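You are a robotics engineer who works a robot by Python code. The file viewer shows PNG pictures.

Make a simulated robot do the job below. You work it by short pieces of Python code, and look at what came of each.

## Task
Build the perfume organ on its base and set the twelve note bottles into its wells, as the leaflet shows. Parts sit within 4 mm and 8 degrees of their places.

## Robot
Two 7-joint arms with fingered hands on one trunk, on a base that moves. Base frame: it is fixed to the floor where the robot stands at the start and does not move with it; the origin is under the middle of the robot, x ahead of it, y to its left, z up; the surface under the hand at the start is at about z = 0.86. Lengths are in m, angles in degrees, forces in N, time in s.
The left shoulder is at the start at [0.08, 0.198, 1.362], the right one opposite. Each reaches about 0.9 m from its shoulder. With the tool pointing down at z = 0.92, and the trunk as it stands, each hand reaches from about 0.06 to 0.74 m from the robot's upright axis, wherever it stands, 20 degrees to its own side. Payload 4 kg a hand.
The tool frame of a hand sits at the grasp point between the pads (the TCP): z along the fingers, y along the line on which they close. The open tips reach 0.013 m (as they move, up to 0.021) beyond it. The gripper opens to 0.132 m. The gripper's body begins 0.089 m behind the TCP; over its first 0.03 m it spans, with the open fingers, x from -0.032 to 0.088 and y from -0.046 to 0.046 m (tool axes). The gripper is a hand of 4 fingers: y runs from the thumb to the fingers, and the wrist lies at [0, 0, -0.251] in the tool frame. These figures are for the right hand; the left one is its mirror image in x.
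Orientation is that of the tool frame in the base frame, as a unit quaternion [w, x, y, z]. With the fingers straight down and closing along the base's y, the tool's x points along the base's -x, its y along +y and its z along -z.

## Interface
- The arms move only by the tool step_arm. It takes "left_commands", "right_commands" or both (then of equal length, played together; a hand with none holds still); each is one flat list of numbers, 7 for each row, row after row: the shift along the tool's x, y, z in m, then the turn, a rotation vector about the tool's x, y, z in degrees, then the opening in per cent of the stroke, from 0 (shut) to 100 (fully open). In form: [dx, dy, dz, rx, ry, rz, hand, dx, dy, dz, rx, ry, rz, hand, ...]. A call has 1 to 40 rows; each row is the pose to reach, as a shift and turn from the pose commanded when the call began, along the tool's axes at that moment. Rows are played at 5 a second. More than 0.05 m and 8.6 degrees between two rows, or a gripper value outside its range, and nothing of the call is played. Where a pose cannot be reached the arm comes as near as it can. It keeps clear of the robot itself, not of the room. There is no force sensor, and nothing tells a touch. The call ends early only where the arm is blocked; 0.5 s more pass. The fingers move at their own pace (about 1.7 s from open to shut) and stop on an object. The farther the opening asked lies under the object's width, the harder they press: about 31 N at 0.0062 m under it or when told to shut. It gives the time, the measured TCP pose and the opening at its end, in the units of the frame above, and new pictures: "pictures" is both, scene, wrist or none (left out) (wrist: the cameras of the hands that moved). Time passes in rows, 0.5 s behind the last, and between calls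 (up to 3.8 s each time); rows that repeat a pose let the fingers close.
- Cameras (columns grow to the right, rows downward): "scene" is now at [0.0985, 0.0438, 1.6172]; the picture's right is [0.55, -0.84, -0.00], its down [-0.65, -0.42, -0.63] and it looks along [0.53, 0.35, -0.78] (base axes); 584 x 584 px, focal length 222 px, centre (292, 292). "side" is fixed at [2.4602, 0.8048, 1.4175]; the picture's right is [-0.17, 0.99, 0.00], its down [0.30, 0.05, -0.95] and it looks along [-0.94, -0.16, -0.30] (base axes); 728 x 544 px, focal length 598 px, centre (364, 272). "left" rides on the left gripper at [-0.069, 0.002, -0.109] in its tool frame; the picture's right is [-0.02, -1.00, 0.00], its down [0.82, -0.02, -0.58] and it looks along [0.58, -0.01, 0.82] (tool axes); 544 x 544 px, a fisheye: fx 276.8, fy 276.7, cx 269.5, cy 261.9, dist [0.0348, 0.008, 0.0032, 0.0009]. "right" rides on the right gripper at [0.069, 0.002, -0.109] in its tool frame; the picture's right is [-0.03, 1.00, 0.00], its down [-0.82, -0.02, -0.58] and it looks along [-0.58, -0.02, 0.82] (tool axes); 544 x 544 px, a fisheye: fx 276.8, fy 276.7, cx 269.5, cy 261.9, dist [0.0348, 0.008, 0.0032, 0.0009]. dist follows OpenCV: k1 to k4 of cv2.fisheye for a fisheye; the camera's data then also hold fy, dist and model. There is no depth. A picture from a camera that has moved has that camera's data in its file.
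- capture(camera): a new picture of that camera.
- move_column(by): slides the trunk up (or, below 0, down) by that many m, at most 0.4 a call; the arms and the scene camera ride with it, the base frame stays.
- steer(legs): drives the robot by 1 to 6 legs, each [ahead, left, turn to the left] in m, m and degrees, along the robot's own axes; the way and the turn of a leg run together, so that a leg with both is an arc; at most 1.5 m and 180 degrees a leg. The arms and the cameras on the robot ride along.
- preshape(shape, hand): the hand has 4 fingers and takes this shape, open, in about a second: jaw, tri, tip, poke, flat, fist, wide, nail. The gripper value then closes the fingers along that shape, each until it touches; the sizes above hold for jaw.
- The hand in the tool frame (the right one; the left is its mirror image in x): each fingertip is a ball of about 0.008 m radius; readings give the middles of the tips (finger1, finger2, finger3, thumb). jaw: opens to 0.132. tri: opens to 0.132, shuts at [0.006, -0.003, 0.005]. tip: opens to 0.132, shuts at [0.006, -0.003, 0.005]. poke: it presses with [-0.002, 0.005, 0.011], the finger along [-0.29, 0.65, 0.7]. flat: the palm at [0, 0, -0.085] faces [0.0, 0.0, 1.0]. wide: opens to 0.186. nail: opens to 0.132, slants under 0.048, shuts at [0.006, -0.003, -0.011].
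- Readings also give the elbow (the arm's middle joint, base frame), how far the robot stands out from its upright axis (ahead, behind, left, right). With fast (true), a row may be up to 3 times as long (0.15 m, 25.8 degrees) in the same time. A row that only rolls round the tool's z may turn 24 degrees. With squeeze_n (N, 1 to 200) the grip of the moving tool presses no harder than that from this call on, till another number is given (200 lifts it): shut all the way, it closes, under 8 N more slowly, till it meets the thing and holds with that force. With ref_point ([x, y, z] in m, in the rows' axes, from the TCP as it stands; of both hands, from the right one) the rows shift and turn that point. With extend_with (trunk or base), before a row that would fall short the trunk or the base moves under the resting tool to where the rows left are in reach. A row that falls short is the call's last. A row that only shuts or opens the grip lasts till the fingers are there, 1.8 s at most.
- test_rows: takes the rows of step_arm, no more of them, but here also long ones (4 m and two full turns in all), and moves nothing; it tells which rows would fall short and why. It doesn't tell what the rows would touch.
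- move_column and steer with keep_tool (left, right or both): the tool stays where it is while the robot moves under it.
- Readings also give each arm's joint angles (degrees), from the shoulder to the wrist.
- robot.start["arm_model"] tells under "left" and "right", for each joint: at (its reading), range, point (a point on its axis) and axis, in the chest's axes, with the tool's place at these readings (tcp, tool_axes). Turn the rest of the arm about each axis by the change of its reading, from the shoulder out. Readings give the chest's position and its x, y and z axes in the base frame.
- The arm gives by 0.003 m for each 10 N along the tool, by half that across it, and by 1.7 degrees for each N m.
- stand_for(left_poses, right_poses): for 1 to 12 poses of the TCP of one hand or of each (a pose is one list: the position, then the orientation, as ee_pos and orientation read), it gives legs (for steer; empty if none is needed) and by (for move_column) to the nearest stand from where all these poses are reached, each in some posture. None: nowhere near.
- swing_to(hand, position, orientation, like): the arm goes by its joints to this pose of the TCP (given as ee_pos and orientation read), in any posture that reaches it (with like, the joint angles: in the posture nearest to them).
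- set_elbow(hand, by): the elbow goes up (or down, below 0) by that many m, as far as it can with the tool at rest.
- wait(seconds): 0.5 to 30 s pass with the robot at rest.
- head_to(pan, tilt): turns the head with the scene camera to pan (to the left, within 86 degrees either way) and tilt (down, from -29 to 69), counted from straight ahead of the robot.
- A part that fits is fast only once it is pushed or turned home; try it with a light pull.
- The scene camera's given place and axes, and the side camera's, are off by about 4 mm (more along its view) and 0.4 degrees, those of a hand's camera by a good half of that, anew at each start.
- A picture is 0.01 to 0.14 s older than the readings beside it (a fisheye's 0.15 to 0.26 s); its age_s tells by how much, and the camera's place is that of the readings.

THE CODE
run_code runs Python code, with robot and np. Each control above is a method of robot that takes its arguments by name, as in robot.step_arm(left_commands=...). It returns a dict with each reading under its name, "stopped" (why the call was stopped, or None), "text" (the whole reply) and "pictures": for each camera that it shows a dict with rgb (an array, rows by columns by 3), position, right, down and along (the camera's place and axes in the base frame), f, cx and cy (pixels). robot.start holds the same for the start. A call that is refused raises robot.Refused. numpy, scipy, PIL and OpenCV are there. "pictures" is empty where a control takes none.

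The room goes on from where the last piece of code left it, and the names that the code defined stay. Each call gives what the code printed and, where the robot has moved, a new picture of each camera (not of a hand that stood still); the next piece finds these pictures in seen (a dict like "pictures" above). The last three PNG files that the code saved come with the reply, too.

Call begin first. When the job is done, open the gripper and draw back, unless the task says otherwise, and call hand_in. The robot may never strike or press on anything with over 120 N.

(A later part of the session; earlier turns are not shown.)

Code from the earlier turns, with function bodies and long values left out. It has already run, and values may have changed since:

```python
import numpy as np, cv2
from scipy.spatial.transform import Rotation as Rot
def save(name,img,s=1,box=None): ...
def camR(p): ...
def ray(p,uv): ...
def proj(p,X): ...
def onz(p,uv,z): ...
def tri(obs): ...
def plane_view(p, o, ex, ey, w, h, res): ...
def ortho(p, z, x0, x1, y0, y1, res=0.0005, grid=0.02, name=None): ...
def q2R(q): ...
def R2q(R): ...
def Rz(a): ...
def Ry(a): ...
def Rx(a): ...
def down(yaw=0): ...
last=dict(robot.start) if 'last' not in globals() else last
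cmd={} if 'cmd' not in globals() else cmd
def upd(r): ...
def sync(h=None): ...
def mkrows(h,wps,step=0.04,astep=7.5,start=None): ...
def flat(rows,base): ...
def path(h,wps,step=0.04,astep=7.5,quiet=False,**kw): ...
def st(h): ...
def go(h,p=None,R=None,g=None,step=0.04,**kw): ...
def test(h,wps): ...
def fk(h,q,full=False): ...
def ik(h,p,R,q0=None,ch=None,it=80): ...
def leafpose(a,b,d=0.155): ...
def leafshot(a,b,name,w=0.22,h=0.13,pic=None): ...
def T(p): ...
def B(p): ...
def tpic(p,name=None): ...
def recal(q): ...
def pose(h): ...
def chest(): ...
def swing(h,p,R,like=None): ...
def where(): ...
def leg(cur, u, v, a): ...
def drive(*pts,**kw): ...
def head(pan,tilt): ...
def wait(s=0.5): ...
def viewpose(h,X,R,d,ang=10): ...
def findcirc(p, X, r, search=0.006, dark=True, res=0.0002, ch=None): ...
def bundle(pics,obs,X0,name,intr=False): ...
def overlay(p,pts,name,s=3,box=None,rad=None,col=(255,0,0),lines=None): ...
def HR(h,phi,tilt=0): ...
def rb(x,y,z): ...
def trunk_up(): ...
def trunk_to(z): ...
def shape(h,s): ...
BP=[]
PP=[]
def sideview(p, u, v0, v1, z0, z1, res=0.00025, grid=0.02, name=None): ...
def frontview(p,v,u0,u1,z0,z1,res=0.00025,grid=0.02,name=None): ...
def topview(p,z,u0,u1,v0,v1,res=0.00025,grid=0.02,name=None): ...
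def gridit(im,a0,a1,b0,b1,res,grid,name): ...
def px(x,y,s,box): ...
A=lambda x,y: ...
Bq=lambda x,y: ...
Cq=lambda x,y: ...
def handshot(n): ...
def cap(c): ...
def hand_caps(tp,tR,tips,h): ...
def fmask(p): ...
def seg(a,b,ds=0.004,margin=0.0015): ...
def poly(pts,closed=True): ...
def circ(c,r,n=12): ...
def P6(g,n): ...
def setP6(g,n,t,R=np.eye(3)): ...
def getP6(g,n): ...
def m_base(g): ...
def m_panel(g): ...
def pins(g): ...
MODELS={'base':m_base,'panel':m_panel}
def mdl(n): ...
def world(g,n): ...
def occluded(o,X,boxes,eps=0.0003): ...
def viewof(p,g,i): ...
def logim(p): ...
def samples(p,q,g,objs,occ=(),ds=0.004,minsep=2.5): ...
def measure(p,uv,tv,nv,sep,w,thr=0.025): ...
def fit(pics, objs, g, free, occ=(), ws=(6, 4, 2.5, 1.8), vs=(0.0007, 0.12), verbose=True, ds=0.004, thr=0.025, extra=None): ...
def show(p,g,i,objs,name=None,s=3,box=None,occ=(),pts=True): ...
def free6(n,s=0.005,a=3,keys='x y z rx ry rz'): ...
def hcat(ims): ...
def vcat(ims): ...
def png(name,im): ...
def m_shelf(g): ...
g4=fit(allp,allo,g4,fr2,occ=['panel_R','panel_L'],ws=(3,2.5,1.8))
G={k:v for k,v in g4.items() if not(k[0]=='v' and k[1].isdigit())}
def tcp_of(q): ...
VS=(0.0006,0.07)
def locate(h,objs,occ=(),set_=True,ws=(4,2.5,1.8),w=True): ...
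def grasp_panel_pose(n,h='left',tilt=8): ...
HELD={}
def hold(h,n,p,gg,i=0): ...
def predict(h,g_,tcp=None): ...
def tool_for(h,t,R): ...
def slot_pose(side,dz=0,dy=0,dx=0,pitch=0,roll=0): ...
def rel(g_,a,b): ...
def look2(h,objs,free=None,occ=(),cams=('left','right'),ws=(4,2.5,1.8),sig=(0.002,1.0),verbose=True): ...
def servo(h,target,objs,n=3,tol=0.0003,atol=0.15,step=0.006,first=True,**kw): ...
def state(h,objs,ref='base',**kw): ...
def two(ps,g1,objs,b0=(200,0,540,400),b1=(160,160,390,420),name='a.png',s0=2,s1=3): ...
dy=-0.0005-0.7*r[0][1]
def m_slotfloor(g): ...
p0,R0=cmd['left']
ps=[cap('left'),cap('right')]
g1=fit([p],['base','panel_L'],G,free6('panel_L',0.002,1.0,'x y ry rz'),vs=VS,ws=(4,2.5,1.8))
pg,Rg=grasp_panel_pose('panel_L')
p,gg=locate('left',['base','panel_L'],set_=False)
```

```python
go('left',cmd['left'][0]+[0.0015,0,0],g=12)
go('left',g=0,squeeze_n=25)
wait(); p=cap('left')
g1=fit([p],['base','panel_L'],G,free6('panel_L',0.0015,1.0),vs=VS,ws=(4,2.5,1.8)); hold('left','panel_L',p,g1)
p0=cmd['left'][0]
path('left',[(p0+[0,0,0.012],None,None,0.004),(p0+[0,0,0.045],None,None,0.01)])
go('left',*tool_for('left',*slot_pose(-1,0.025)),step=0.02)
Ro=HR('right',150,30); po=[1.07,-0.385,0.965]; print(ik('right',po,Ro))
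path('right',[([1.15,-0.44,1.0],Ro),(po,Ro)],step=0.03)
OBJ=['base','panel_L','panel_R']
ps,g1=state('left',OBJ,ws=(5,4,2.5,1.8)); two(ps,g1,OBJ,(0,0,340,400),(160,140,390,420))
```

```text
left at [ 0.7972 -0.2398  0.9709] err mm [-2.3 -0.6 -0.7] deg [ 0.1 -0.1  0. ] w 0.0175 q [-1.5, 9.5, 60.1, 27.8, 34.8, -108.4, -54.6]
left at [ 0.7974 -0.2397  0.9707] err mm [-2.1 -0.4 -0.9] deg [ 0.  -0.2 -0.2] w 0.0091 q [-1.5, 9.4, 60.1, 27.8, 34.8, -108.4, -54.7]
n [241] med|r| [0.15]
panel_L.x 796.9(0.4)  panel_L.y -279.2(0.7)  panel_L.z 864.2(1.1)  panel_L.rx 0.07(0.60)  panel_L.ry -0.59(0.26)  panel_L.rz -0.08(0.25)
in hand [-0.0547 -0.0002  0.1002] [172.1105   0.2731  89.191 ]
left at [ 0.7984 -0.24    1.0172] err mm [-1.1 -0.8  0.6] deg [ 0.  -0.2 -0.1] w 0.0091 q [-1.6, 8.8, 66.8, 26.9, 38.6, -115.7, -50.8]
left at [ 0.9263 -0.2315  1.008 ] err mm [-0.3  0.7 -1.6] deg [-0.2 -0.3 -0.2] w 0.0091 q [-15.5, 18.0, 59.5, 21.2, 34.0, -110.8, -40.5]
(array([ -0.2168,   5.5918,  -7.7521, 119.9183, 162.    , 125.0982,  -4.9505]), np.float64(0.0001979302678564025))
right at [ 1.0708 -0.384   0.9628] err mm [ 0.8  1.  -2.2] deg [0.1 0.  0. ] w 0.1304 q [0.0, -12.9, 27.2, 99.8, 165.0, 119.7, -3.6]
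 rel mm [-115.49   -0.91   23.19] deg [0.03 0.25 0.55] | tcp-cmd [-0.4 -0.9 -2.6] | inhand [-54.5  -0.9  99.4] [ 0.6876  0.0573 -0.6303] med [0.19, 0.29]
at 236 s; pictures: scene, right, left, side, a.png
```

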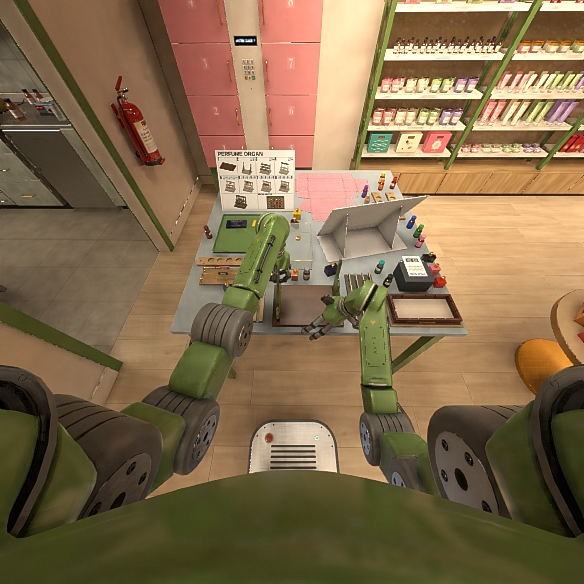

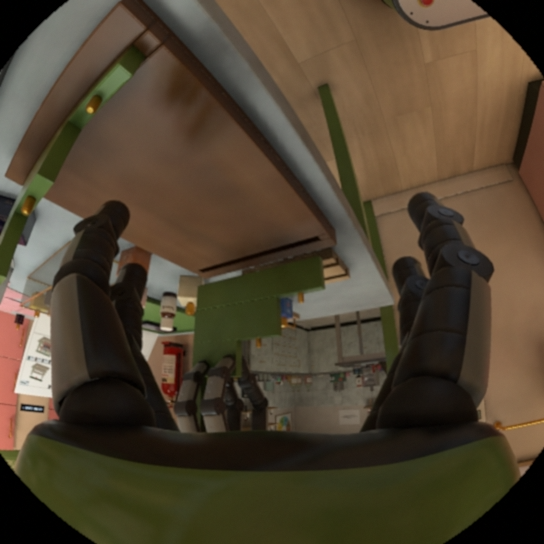

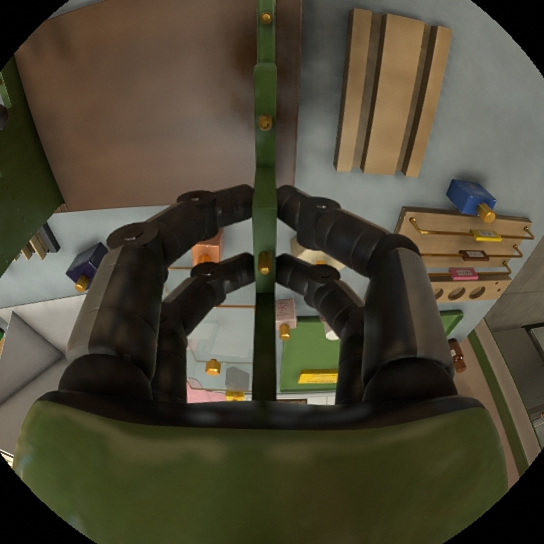

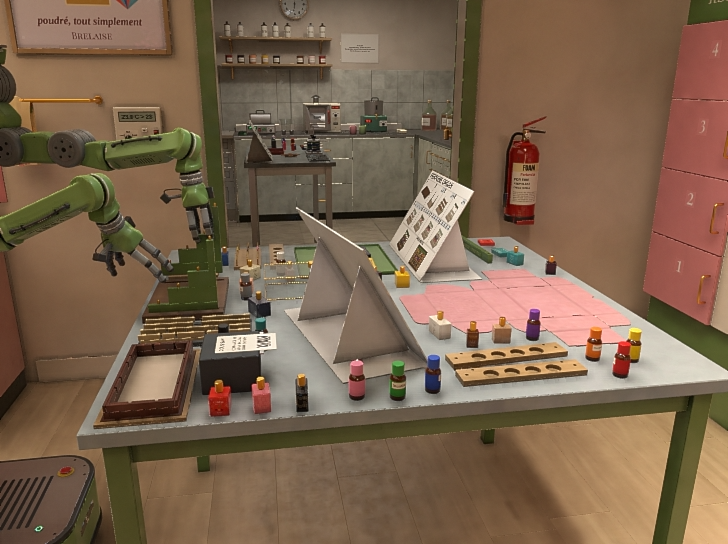

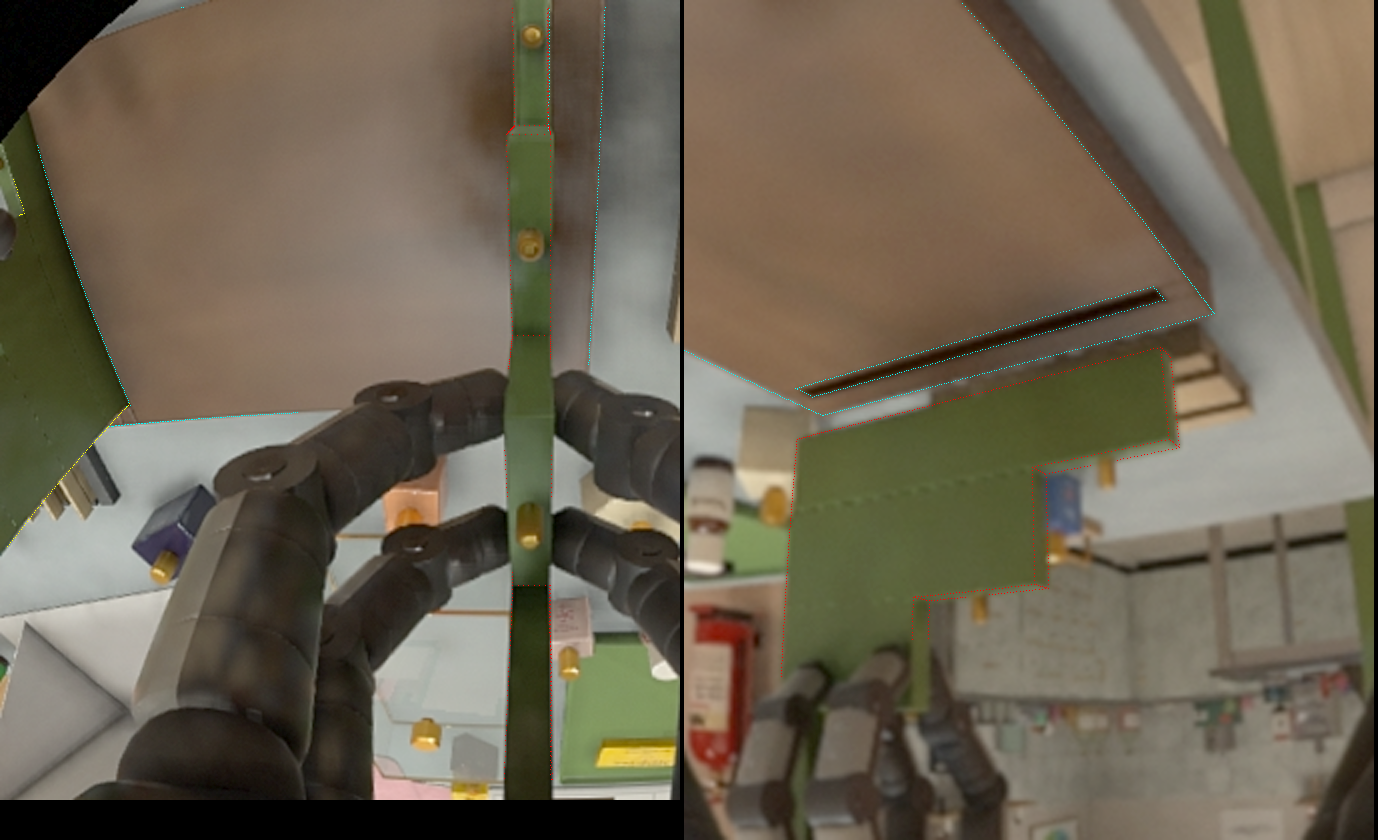

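```python
def servo(h,target,objs,n=4,tol=0.0003,atol=0.15,step=0.006,gain=0.65,ztol=0.001,**kw):
    tT,RT=target; nm=HELD[h][0]
    for k in range(n):
        ps,g1=look2(h,objs,verbose=False,**kw); i=[p['cam'] for p in ps].index(h)
        tp,tR=tcp_of(viewof(ps[i],g1,i)); t,R=P6(g1,nm); HELD[h]=(nm,tR.T@(t-tp),tR.T@R)
        e=t-tT; a=np.degrees(Rot.from_matrix(R@RT.T).as_rotvec())
        print(' servo err mm',(e*1000).round(2),'deg',a.round(2),'med',[round(float(np.median(np.abs(r))),2) for r in fit.r],'inhand',(HELD[h][1]*1000).round(1))
        cmd[h]=(tp,tR)
        if (np.abs(e[:2]).max()<tol and abs(e[2])<ztol and np.abs(a).max()<atol*2.5 and abs(a[2])<atol) or k==n-1: break
        ke=np.where(np.abs(e)>0.002,1,gain); ka=np.where(np.abs(a)>0.8,1,gain)
        go(h,*tool_for(h,t-ke*e,Rot.from_rotvec(-np.radians(a*ka)).as_matrix()@R),step=step,quiet=True)
    return ps,g1
ps,g1=servo('left',slot_pose(-1,0.006,0.0015,pitch=2.5),OBJ,n=7)
go('left',*tool_for('left',*slot_pose(-1,0.0005,0.0015,pitch=2.5)),step=0.001)
ps,g1=state('left',OBJ); two(ps,g1,OBJ,(0,0,340,400),(160,140,390,420))
```

```text
servo err mm [-0.46 -2.41 17.18] deg [-2.49  0.25  0.54] med [0.17, 0.33] inhand [-54.6  -0.8  99.5]
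 servo err mm [-1.01 -0.52  1.49] deg [-0.04  0.52  0.25] med [0.24, 0.34] inhand [-55.3  -0.9 100.4]
 servo err mm [-0.88 -0.1  -0.08] deg [-0.23  0.01  0.32] med [0.2, 0.33] inhand [-54.8  -0.9 100.8]
 servo err mm [-0.35  1.47  0.19] deg [ 0.19 -0.08 -0.24] med [0.18, 0.34] inhand [-54.8  -0.8 100.8]
 servo err mm [1.15 0.3  0.18] deg [-0.18 -0.39 -0.3 ] med [0.17, 0.34] inhand [-55.4  -0.2 100.7]
 servo err mm [ 0.95  0.34 -0.52] deg [-0.4  -0.17 -0.01] med [0.16, 0.36] inhand [-55.6  -0.1 100.2]
 servo err mm [ 0.42 -0.26  0.14] deg [-0.31 -0.17 -0.03] med [0.19, 0.32] inhand [-55.5   0.  100.7]
left at [ 0.9285 -0.2377  0.988 ] err mm [ 1.9 -2.2  0.4] deg [ 0.  -0.1 -0.1] w 0.0091 q [-16.1, 12.3, 60.2, 25.7, 30.6, -105.9, -42.8]
 rel mm [-114.86    0.9     1.99] deg [ 2.72 -0.16 -0.08] | tcp-cmd [-0.1 -0.4  0. ] | inhand [-55.7  -0.2  99.1] [0.0573 0.0573 0.    ] med [0.22, 0.29]
at 245 s; pictures: scene, left, side, a.png
```

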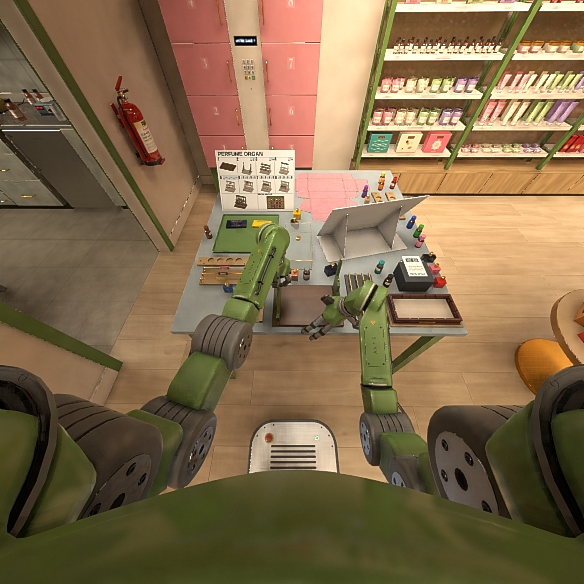

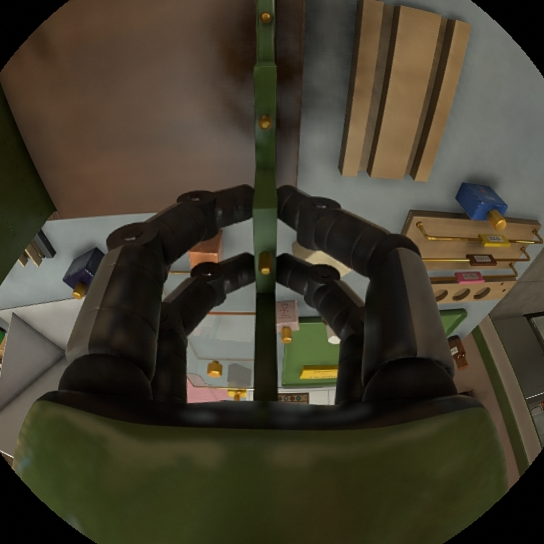

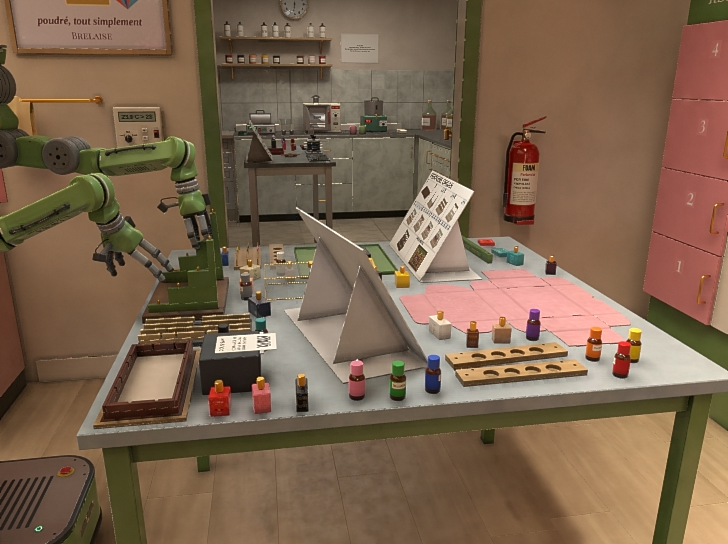

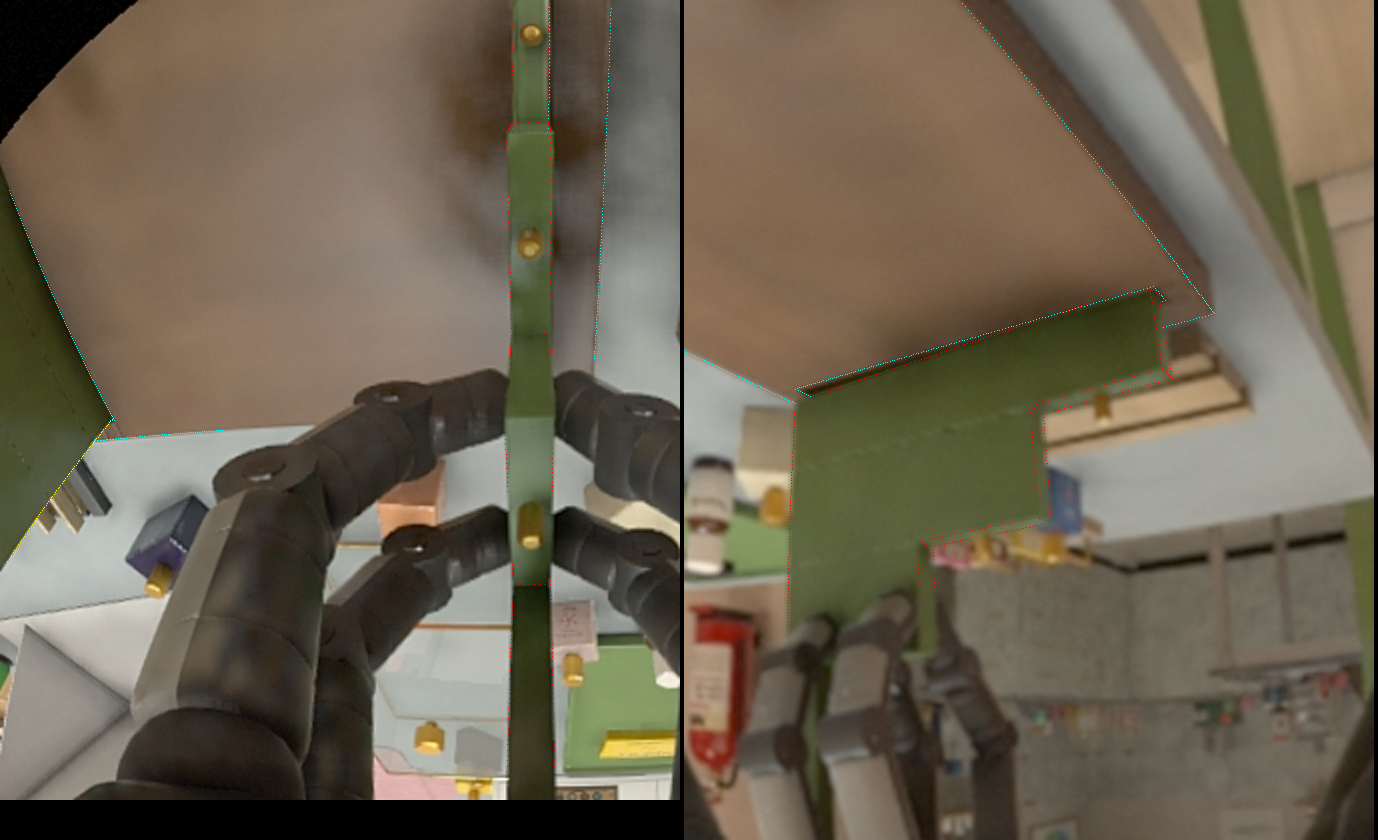

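```python
dy=0.0
for dz,pt in ((-0.0012,1.8),(-0.004,0.6),(-0.008,0),(-0.012,0),(-0.0165,0)):
    go('left',*tool_for('left',*slot_pose(-1,dz,dy,pitch=pt)),step=0.0012,quiet=True)
    print(dz); ps,g1=state('left',OBJ); r=rel(g1,'panel_L','base')
    if dz>-0.002: dy-=0.6*r[0][1]
    if r[0][2]-dz>0.0025: break
two(ps,g1,OBJ,(0,0,340,400),(160,140,390,420))
```

```text
-0.0012
 rel mm [-115.13   -0.83   -0.31] deg [2.44 0.02 0.12] | tcp-cmd [-0.2 -2.  -0.1] | inhand [-54.8  -0.3  99.5] [ 0.2292  0.2292 -0.1146] med [0.18, 0.31]
-0.004
 rel mm [-115.54    0.43   -3.57] deg [ 1.03 -0.    0.17] | tcp-cmd [-0.6 -0.4 -0.5] | inhand [-55.7  -0.3  99.5] [ 0.1719  0.0573 -0.1146] med [0.16, 0.34]
-0.008
 rel mm [-115.36   -0.48   -6.66] deg [ 0.49 -0.01  0.26] | tcp-cmd [-0.5 -2.   0.8] | inhand [-55.3  -0.1  99.9] [ 0.0573 -0.     -0.1146] med [0.2, 0.32]
-0.012
 rel mm [-115.48    0.51  -10.93] deg [0.63 0.1  0.21] | tcp-cmd [-0.4 -0.9  0.8] | inhand [-55.4  -0.1 100.2] [ 0.1146  0.1719 -0.1719] med [0.22, 0.33]
-0.0165
 rel mm [-115.34   -0.12  -12.91] deg [0.15 0.49 0.5 ] | tcp-cmd [ 0.3 -0.1  2.2] | inhand [-56.5  -0.7  98.8] [ 0.573  -0.2865 -0.4011] med [0.21, 0.3]
at 252 s; pictures: scene, left, side, a.png
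```

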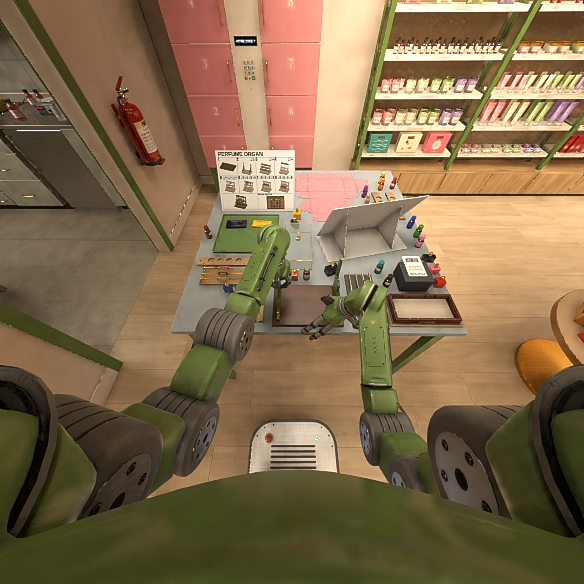

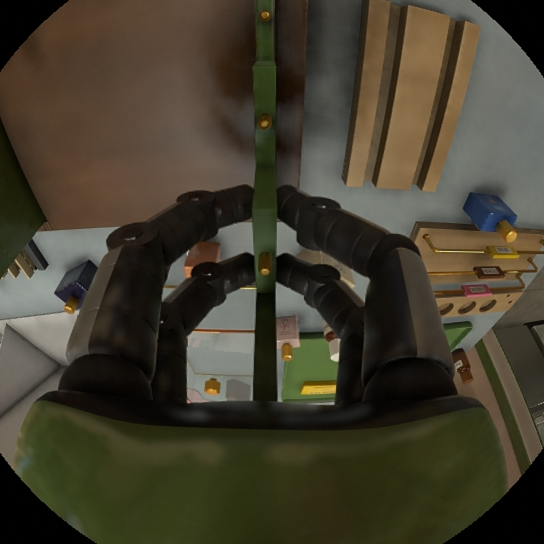

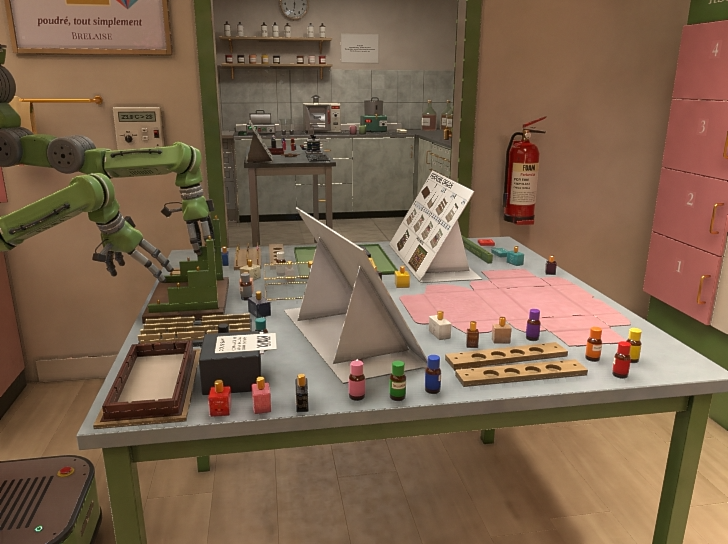

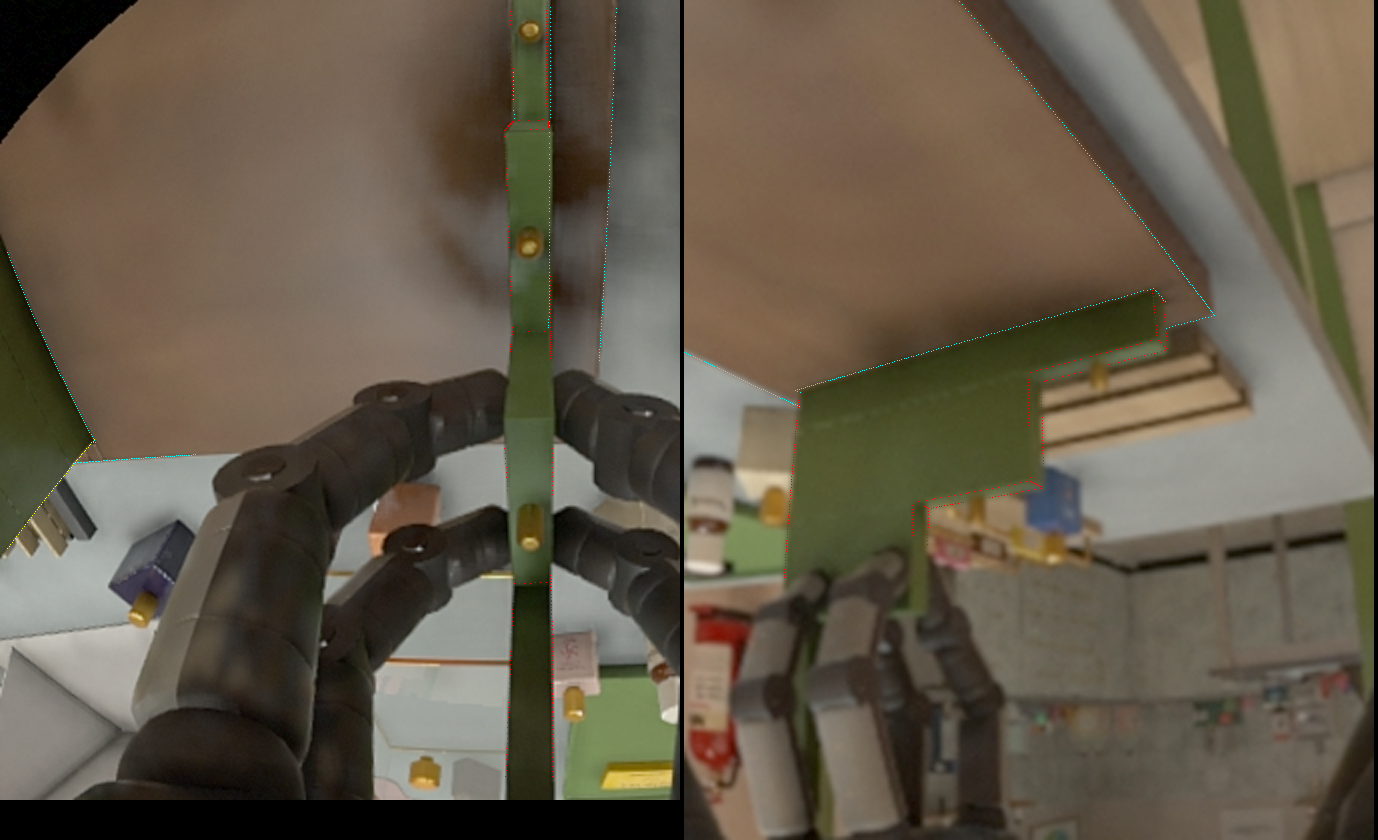

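```python
for dz in (-0.018,-0.0138): go('left',*tool_for('left',*slot_pose(-1,dz,dy,roll=-0.15)),step=0.0015,quiet=True)
setP6(G,'panel_L',*slot_pose(-1,-0.013))
go('left',g=22)
p0,R0=cmd['left']
path('left',[(p0-0.03*R0[:,2],None,None,0.008),(p0+[0,-0.07,0.08],None,None,0.02)])
path('right',[([1.13,-0.44,1.0],None),([1.30,-0.44,1.04],HR('right',100,5))])
src=open('lib6.py').read()
src=src.replace("""def world(g,n):
    E,Bx=mdl(n)(g); t,R=P6(g,n); return np.array(E,float).reshape(-1,2,3)@R.T+t,[(R,t,np.array(a),np.array(b)) for a,b in Bx]""",
"""def world(g,n,cam=None):
    m=mdl(n)(g); E,Bx=m[:2]; t,R=P6(g,n); E=np.array(E,float).reshape(-1,2,3)@R.T+t
    if len(m)>2 and len(m[2]) and cam is not None:
        a=np.array([c[0] for c in m[2]],float)@R.T+t; b=np.array([c[1] for c in m[2]],float)@R.T+t; r=np.array([c[2] for c in m[2]])[:,None]
        ax=(b-a)/np.linalg.norm(b-a,axis=1)[:,None]; d=cam-a; d=d-ax*(d*ax).sum(1)[:,None]; D=np.maximum(np.linalg.norm(d,axis=1)[:,None],r*1.001); d=d/D
        s=np.cross(ax,d); c=r/D; sn=np.sqrt(1-c*c)
        for k in(-1,1): o=r*(c*d+k*sn*s); E=np.vstack([E,np.stack([a+o,b+o],1)])
    return E,[(R,t,np.array(a),np.array(b)) for a,b in Bx]""")
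src=src.replace("W={n:world(g,n) for n in list(objs)+list(occ)}","W={n:world(g,n,q['position']) for n in list(objs)+list(occ)}")
src=src.replace("""                ids,uv,nv,wt=M[i]; X=np.zeros((len(ids),3))""","""                ids,uv,nv,wt=M[i]; X=np.zeros((len(ids),3)); q=viewof(p,gg,i); W={}""")
src=src.replace("W[n]=world(gg,n)[0]","W[n]=world(gg,n,q['position'])[0]").replace("proj(viewof(p,gg,i),X)-uv","proj(q,X)-uv")
src=src.replace("""    for y,z in pins(g): Bx.append(((-0.0035,y-0.0035,z+0.0006),(0.0035,y+0.0035,z+0.011)))
    return E,Bx""","""    Cy=[]
    for y,z in pins(g):
        Bx.append(((-0.002,y-0.002,z+0.0006),(0.002,y+0.002,z+0.011)))
        for k in range(3): Cy.append(((0,y,z+0.0005+k*0.002),(0,y,z+0.0035+k*0.002),g['pr']))
    return E,Bx,Cy""").replace("(-y0-g['ppost']/2,g['pz4'])","(g['pp4'],g['pz4'])")
src=src.replace("""        occ|=(lo<hi)&(lo<1)&(hi>0)""","""        occ|=(lo<hi)&(lo<1)&(hi>0)""")
src=src.replace("MODELS={'base':m_base,'panel':m_panel}","MODELS={} if 'MODELS' not in globals() else MODELS\nMODELS.update({'base':m_base,'panel':m_panel})")
open('lib6.py','w').write(src); exec(src)
G['pr']=0.0025; G['pp4']=0.075
SP=[]
go('left',g=100)
for p,R in [([0.96,-0.36,1.03],HR('left',90,20)),([1.04,-0.33,1.05],HR('left',90,5)),([1.08,-0.37,1.02],HR('left',80,25)),([1.04,-0.39,0.99],HR('left',90,35))]:
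    go('left',p,R,quiet=True); wait(); SP.append(cap('left'))
frP={**free6('panel_R',0.002,1.5),**free6('panel_L',0.002,1.5)}
g1=fit(SP,OBJ,G,{**frP,**free6('base',0.001,0.3,'x y rz'),'pr':0.0005,'pp1':0.001,'pp4':0.001,'pz4':0.001,'pdz':0.001,'pt':0.0005},vs=VS,ws=(4,2.5,1.8))
print(rel(g1,'panel_R','base'),rel(g1,'panel_L','base'))
show(SP[3],g1,3,OBJ,'a.png',3,(40,60,500,400));
```

```text
left at [ 0.9255 -0.2331  0.9727] err mm [-0.9 -1.3  1. ] deg [0.3 0.2 0. ] w 0.0298 q [-15.7, 17.1, 55.2, 22.6, 30.4, -104.4, -43.7]
left at [ 0.927  -0.3027  1.0522] err mm [ 0.6 -0.9  0.5] deg [0.3 0.2 0. ] w 0.0282 q [-18.2, -4.3, 83.3, 28.4, 39.7, -122.7, -32.2]
right at [ 1.2992 -0.4392  1.0388] err mm [-0.8  0.8 -1.2] deg [ 0.3 -0.1 -0.1] w 0.1304 q [21.1, -23.2, 59.2, 85.1, 114.2, 157.9, -8.3]
left at [ 0.9271 -0.3023  1.0524] err mm [ 0.7 -0.5  0.7] deg [0.3 0.2 0.1] w 0.1318 q [-18.1, -4.0, 75.8, 35.2, 39.4, -122.1, -32.6]
n [423, 530, 487, 595] med|r| [0.17, 0.17, 0.13, 0.15]
panel_R.x 1154.5(0.4)  panel_R.y -275.4(0.5)  panel_R.z 865.5(0.4)  panel_R.rx -0.10(0.28)  panel_R.ry -0.07(0.15)  panel_R.rz -1.24(0.11)  panel_L.x 924.0(0.4)  panel_L.y -272.0(0.5)  panel_L.z 865.7(0.4)  panel_L.rx 0.06(0.27)  panel_L.ry 0.14(0.15)  panel_L.rz -0.70(0.11)  base.x 1039.1(0.3)  base.y -273.1(0.3)  base.rz -0.77(0.05)  pr 2.5(0.5)  pp1 25.0(1.0)  pp4 75.0(1.0)  pz4 189.3(0.6)  pdz 40.3(0.2)  pt 9.5(0.1)
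(array([ 0.1154, -0.0008, -0.0123]), array([-0.1031, -0.0707, -0.4625])) (array([-0.1151, -0.0004, -0.0121]), array([0.0616, 0.1434, 0.0678]))
at 270 s; pictures: scene, right, left, side, a.png
```

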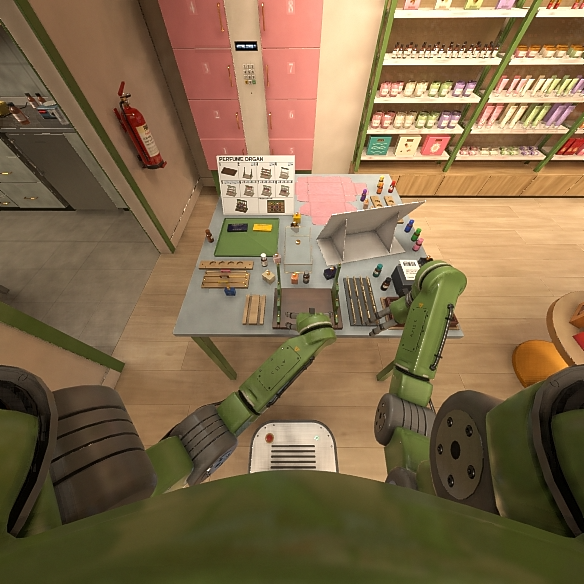

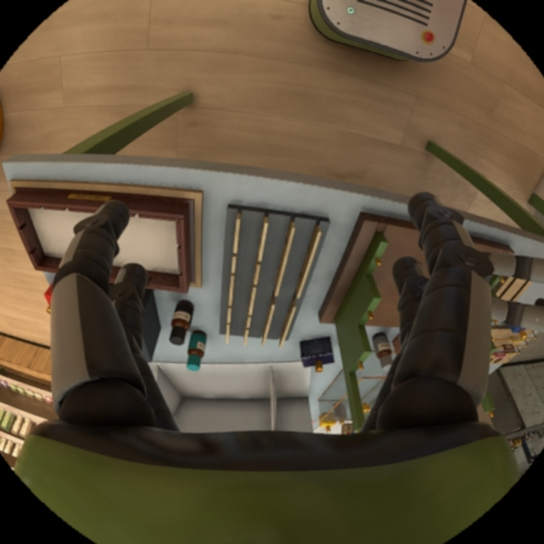

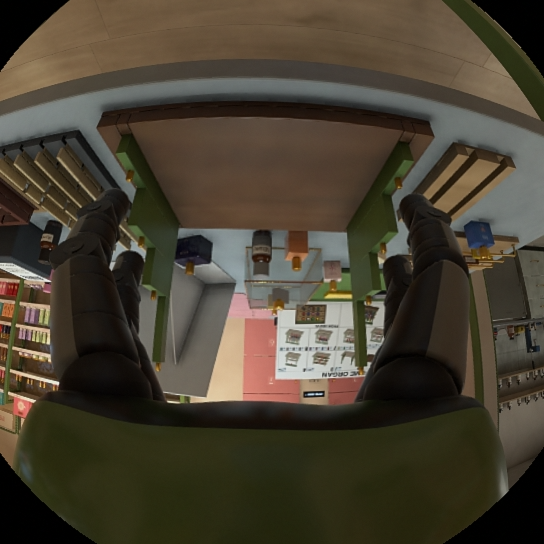

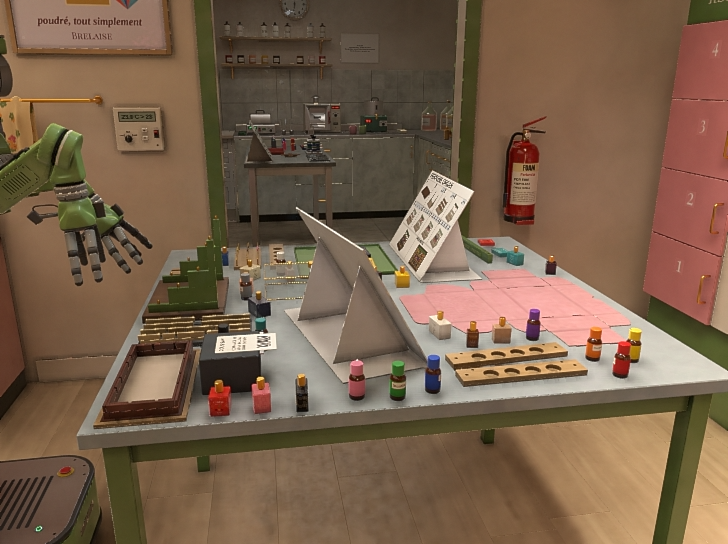

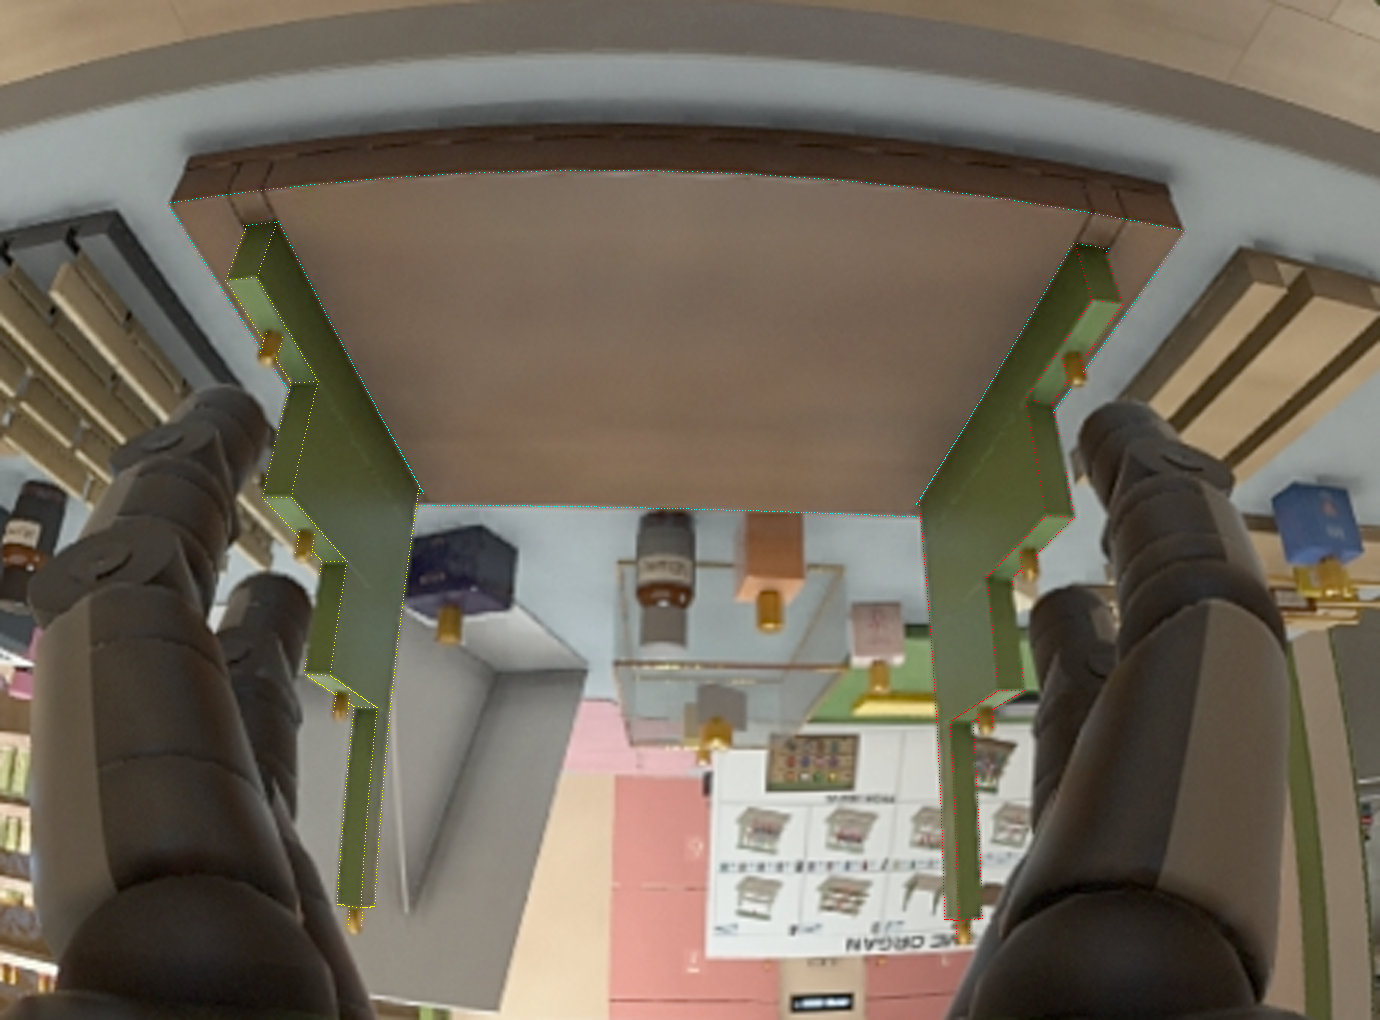

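```python
for k in g1:
    if k.split('.')[0] in('panel_R','panel_L','base'): G[k]=g1[k]
G['pdz']=0.0403
src=open('lib6.py').read()
src=src.replace("for k in range(3): Cy.append(((0,y,z+0.0005+k*0.002),(0,y,z+0.0035+k*0.002),g['pr']))","for k in range(3): Cy.append(((0,y,z+0.001+k*0.0018),(0,y,z+0.004+k*0.0018),g['pr']))")
src=src.replace("&(dt<5)","&(dt<5)&~((dn<0.25)&(np.linalg.norm(X[None]-X[:,None],axis=2)<0.006))")
open('lib6.py','w').write(src); exec(src)
g1=fit(SP+PP,[OBJ]*4+[['panel_A','panel_B']]*6,{**G,**{'panel_A.'+k:g4['panel_R.'+k]+(0.0028 if k=='z' else 0) for k in 'x y z rx ry rz'.split()},**{'panel_B.'+k:g4['panel_L.'+k]+(0.0028 if k=='z' else 0) for k in 'x y z rx ry rz'.split()}},
   {**frP,**free6('panel_A',0.002,1),**free6('panel_B',0.002,1),'pr':0.0005,'pp1':0.001,'pp4':0.001,'pz4':0.001,'pdz':0.001},vs=VS,ws=(3,2.5,1.8))
go('left',[0.95,-0.44,1.02],HR('left',100,10))
go('left',rb(0.42,0.25,1.04),HR('left',120,0))
go('right',rb(0.25,-0.40,1.0),HR('right',70,0))
trunk_up()
drive((0.80,-0.67,90))
print(pose('left')[0],pose('right')[0])
```

```text
n [437, 548, 510, 634, 399, 352, 447, 208, 220, 497] med|r| [0.17, 0.17, 0.13, 0.15, 0.22, 0.24, 0.21, 0.18, 0.16, 0.25]
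panel_R.x 1154.6(0.3)  panel_R.y -275.3(0.4)  panel_R.z 865.3(0.3)  panel_R.rx -0.17(0.25)  panel_R.ry -0.04(0.14)  panel_R.rz -1.23(0.10)  panel_L.x 924.0(0.2)  panel_L.y -272.0(0.4)  panel_L.z 865.5(0.3)  panel_L.rx 0.01(0.23)  panel_L.ry 0.16(0.13)  panel_L.rz -0.71(0.10)  panel_A.x 840.9(0.3)  panel_A.y -279.3(0.3)  panel_A.z 863.1(0.4)  panel_A.rx -0.18(0.09)  panel_A.ry 0.23(0.11)  panel_A.rz -0.69(0.11)  panel_B.x 797.1(0.3)  panel_B.y -278.5(0.4)  panel_B.z 863.0(0.4)  panel_B.rx -0.15(0.10)  panel_B.ry 0.04(0.08)  panel_B.rz -0.85(0.08)  pr 2.8(0.1)  pp1 24.7(0.1)  pp4 74.8(0.2)  pz4 189.5(0.4)  pdz 40.4(0.1)
left at [ 0.9476 -0.4399  1.019 ] err mm [-2.4  0.1 -1. ] deg [ 0.3  0.2 -0.1] w 0.1318 q [-30.1, -39.5, 85.5, 61.0, 35.7, -122.8, -9.1]
STOPPED left stopped in row 6 (left hand): the arm was blocked (arm near the robot's body); the commanded pose is now the measured one ["stopped in row 6 (left hand): the arm was blocked (arm near the robot's body); the commanded pose is now the measured one"]
left at [ 0.7712 -0.4444  1.0351] err mm [40.6 -1.1 -4.9] deg [ 2.   0.3 -4.2] w 0.1318 q [2.0, -44.0, 90.0, 64.4, 53.1, -139.0, -13.0]
Traceback (most recent call last):
  File "code43", line 12, in <module>
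    go('left',rb(0.42,0.25,1.04),HR('left',120,0))
    ~~^^^^^^^^^^^^^^^^^^^^^^^^^^^^^^^^^^^^^^^^^^^^
RuntimeError: stopped
at 273 s; pictures: scene, left, side
```

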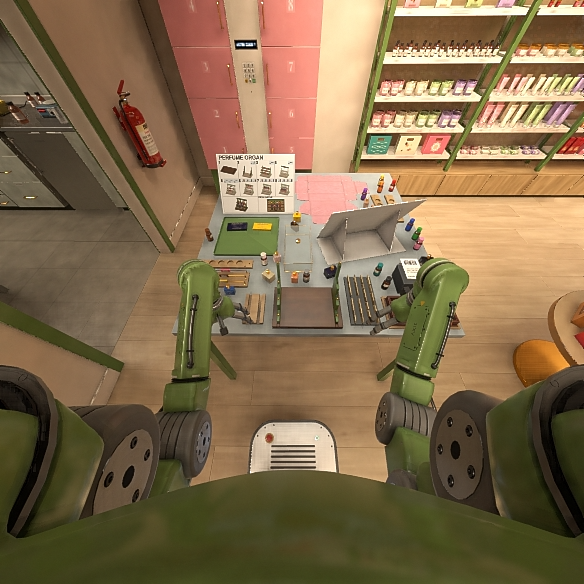

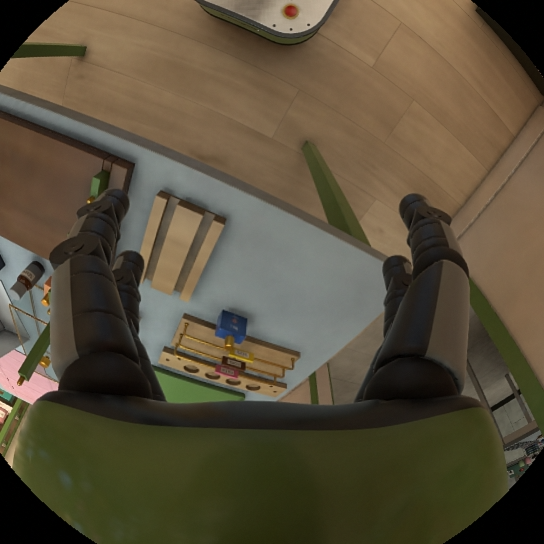

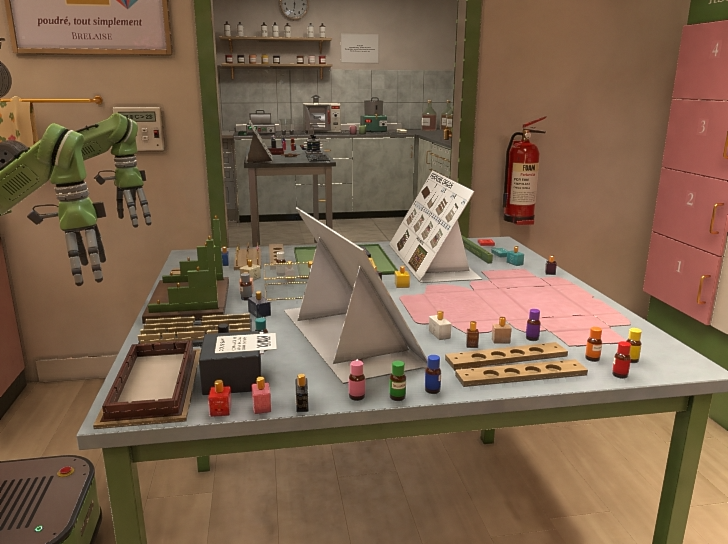

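```python
G.update(pr=0.0026,pdz=0.0404,pp1=0.0248)
print(last['chest position'])
go('left',[0.76,-0.40,1.03],HR('left',110,0))
go('right',rb(0.22,-0.55,1.02),HR('right',40,0))
trunk_up()
drive((0.80,-0.67,90))
print(pose('left')[0],pose('right')[0])
go('left',[0.66,-0.12,1.03],HR('left',90,0))
wait(); RL=[cap('left')]
go('left',[0.66,-0.22,0.98],HR('left',90,30)); wait(); RL.append(cap('left'))
go('left',[0.70,-0.14,1.0],HR('left',150,15)); wait(); RL.append(cap('left'))
save('a.png',RL[1],3,(60,60,480,330))
topview(RL[0],0.872,0.52,0.82,-0.2,0.05,name='b.png');
```

```text
[1.2169, -0.4727, 1.4252]
left at [ 0.7605 -0.3981  1.0331] err mm [0.5 1.9 3.1] deg [0.1 0.1 0.5] w 0.1318 q [3.3, -27.7, 85.4, 52.2, 55.2, -141.8, -17.7]
right at [ 1.5305 -0.6409  1.0203] err mm [-0.5  0.9  0.3] deg [ 0.4 -0.1  0. ] w 0.1304 q [68.5, -22.1, 67.8, 67.3, 120.1, 148.2, 11.3]
robot [ 0.795 -0.669 89.9  ] out [0.526, 0.275, 0.308, 0.621]
[ 0.5776 -0.2012  1.0338] [ 1.3431 -0.4461  1.0228]
left at [ 0.6604 -0.1201  1.0301] err mm [ 0.4 -0.1  0.1] deg [-0.  0. -0.] w 0.1318 q [-7.2, -0.9, 66.1, 41.8, 51.4, -136.4, -31.3]
left at [ 0.6583 -0.222   0.9819] err mm [-1.7 -2.   1.9] deg [0.1 0.3 0.1] w 0.1318 q [-13.9, -46.1, 55.0, 96.1, 19.1, -90.2, -49.3]
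left at [ 0.6985 -0.1414  1.0027] err mm [-1.5 -1.4  2.7] deg [-0.   0.5  0.3] w 0.1318 q [-20.7, -9.0, 66.0, 47.5, 29.8, -127.4, 33.0]
at 286 s; pictures: scene, right, left, side, a.png, b.png
```

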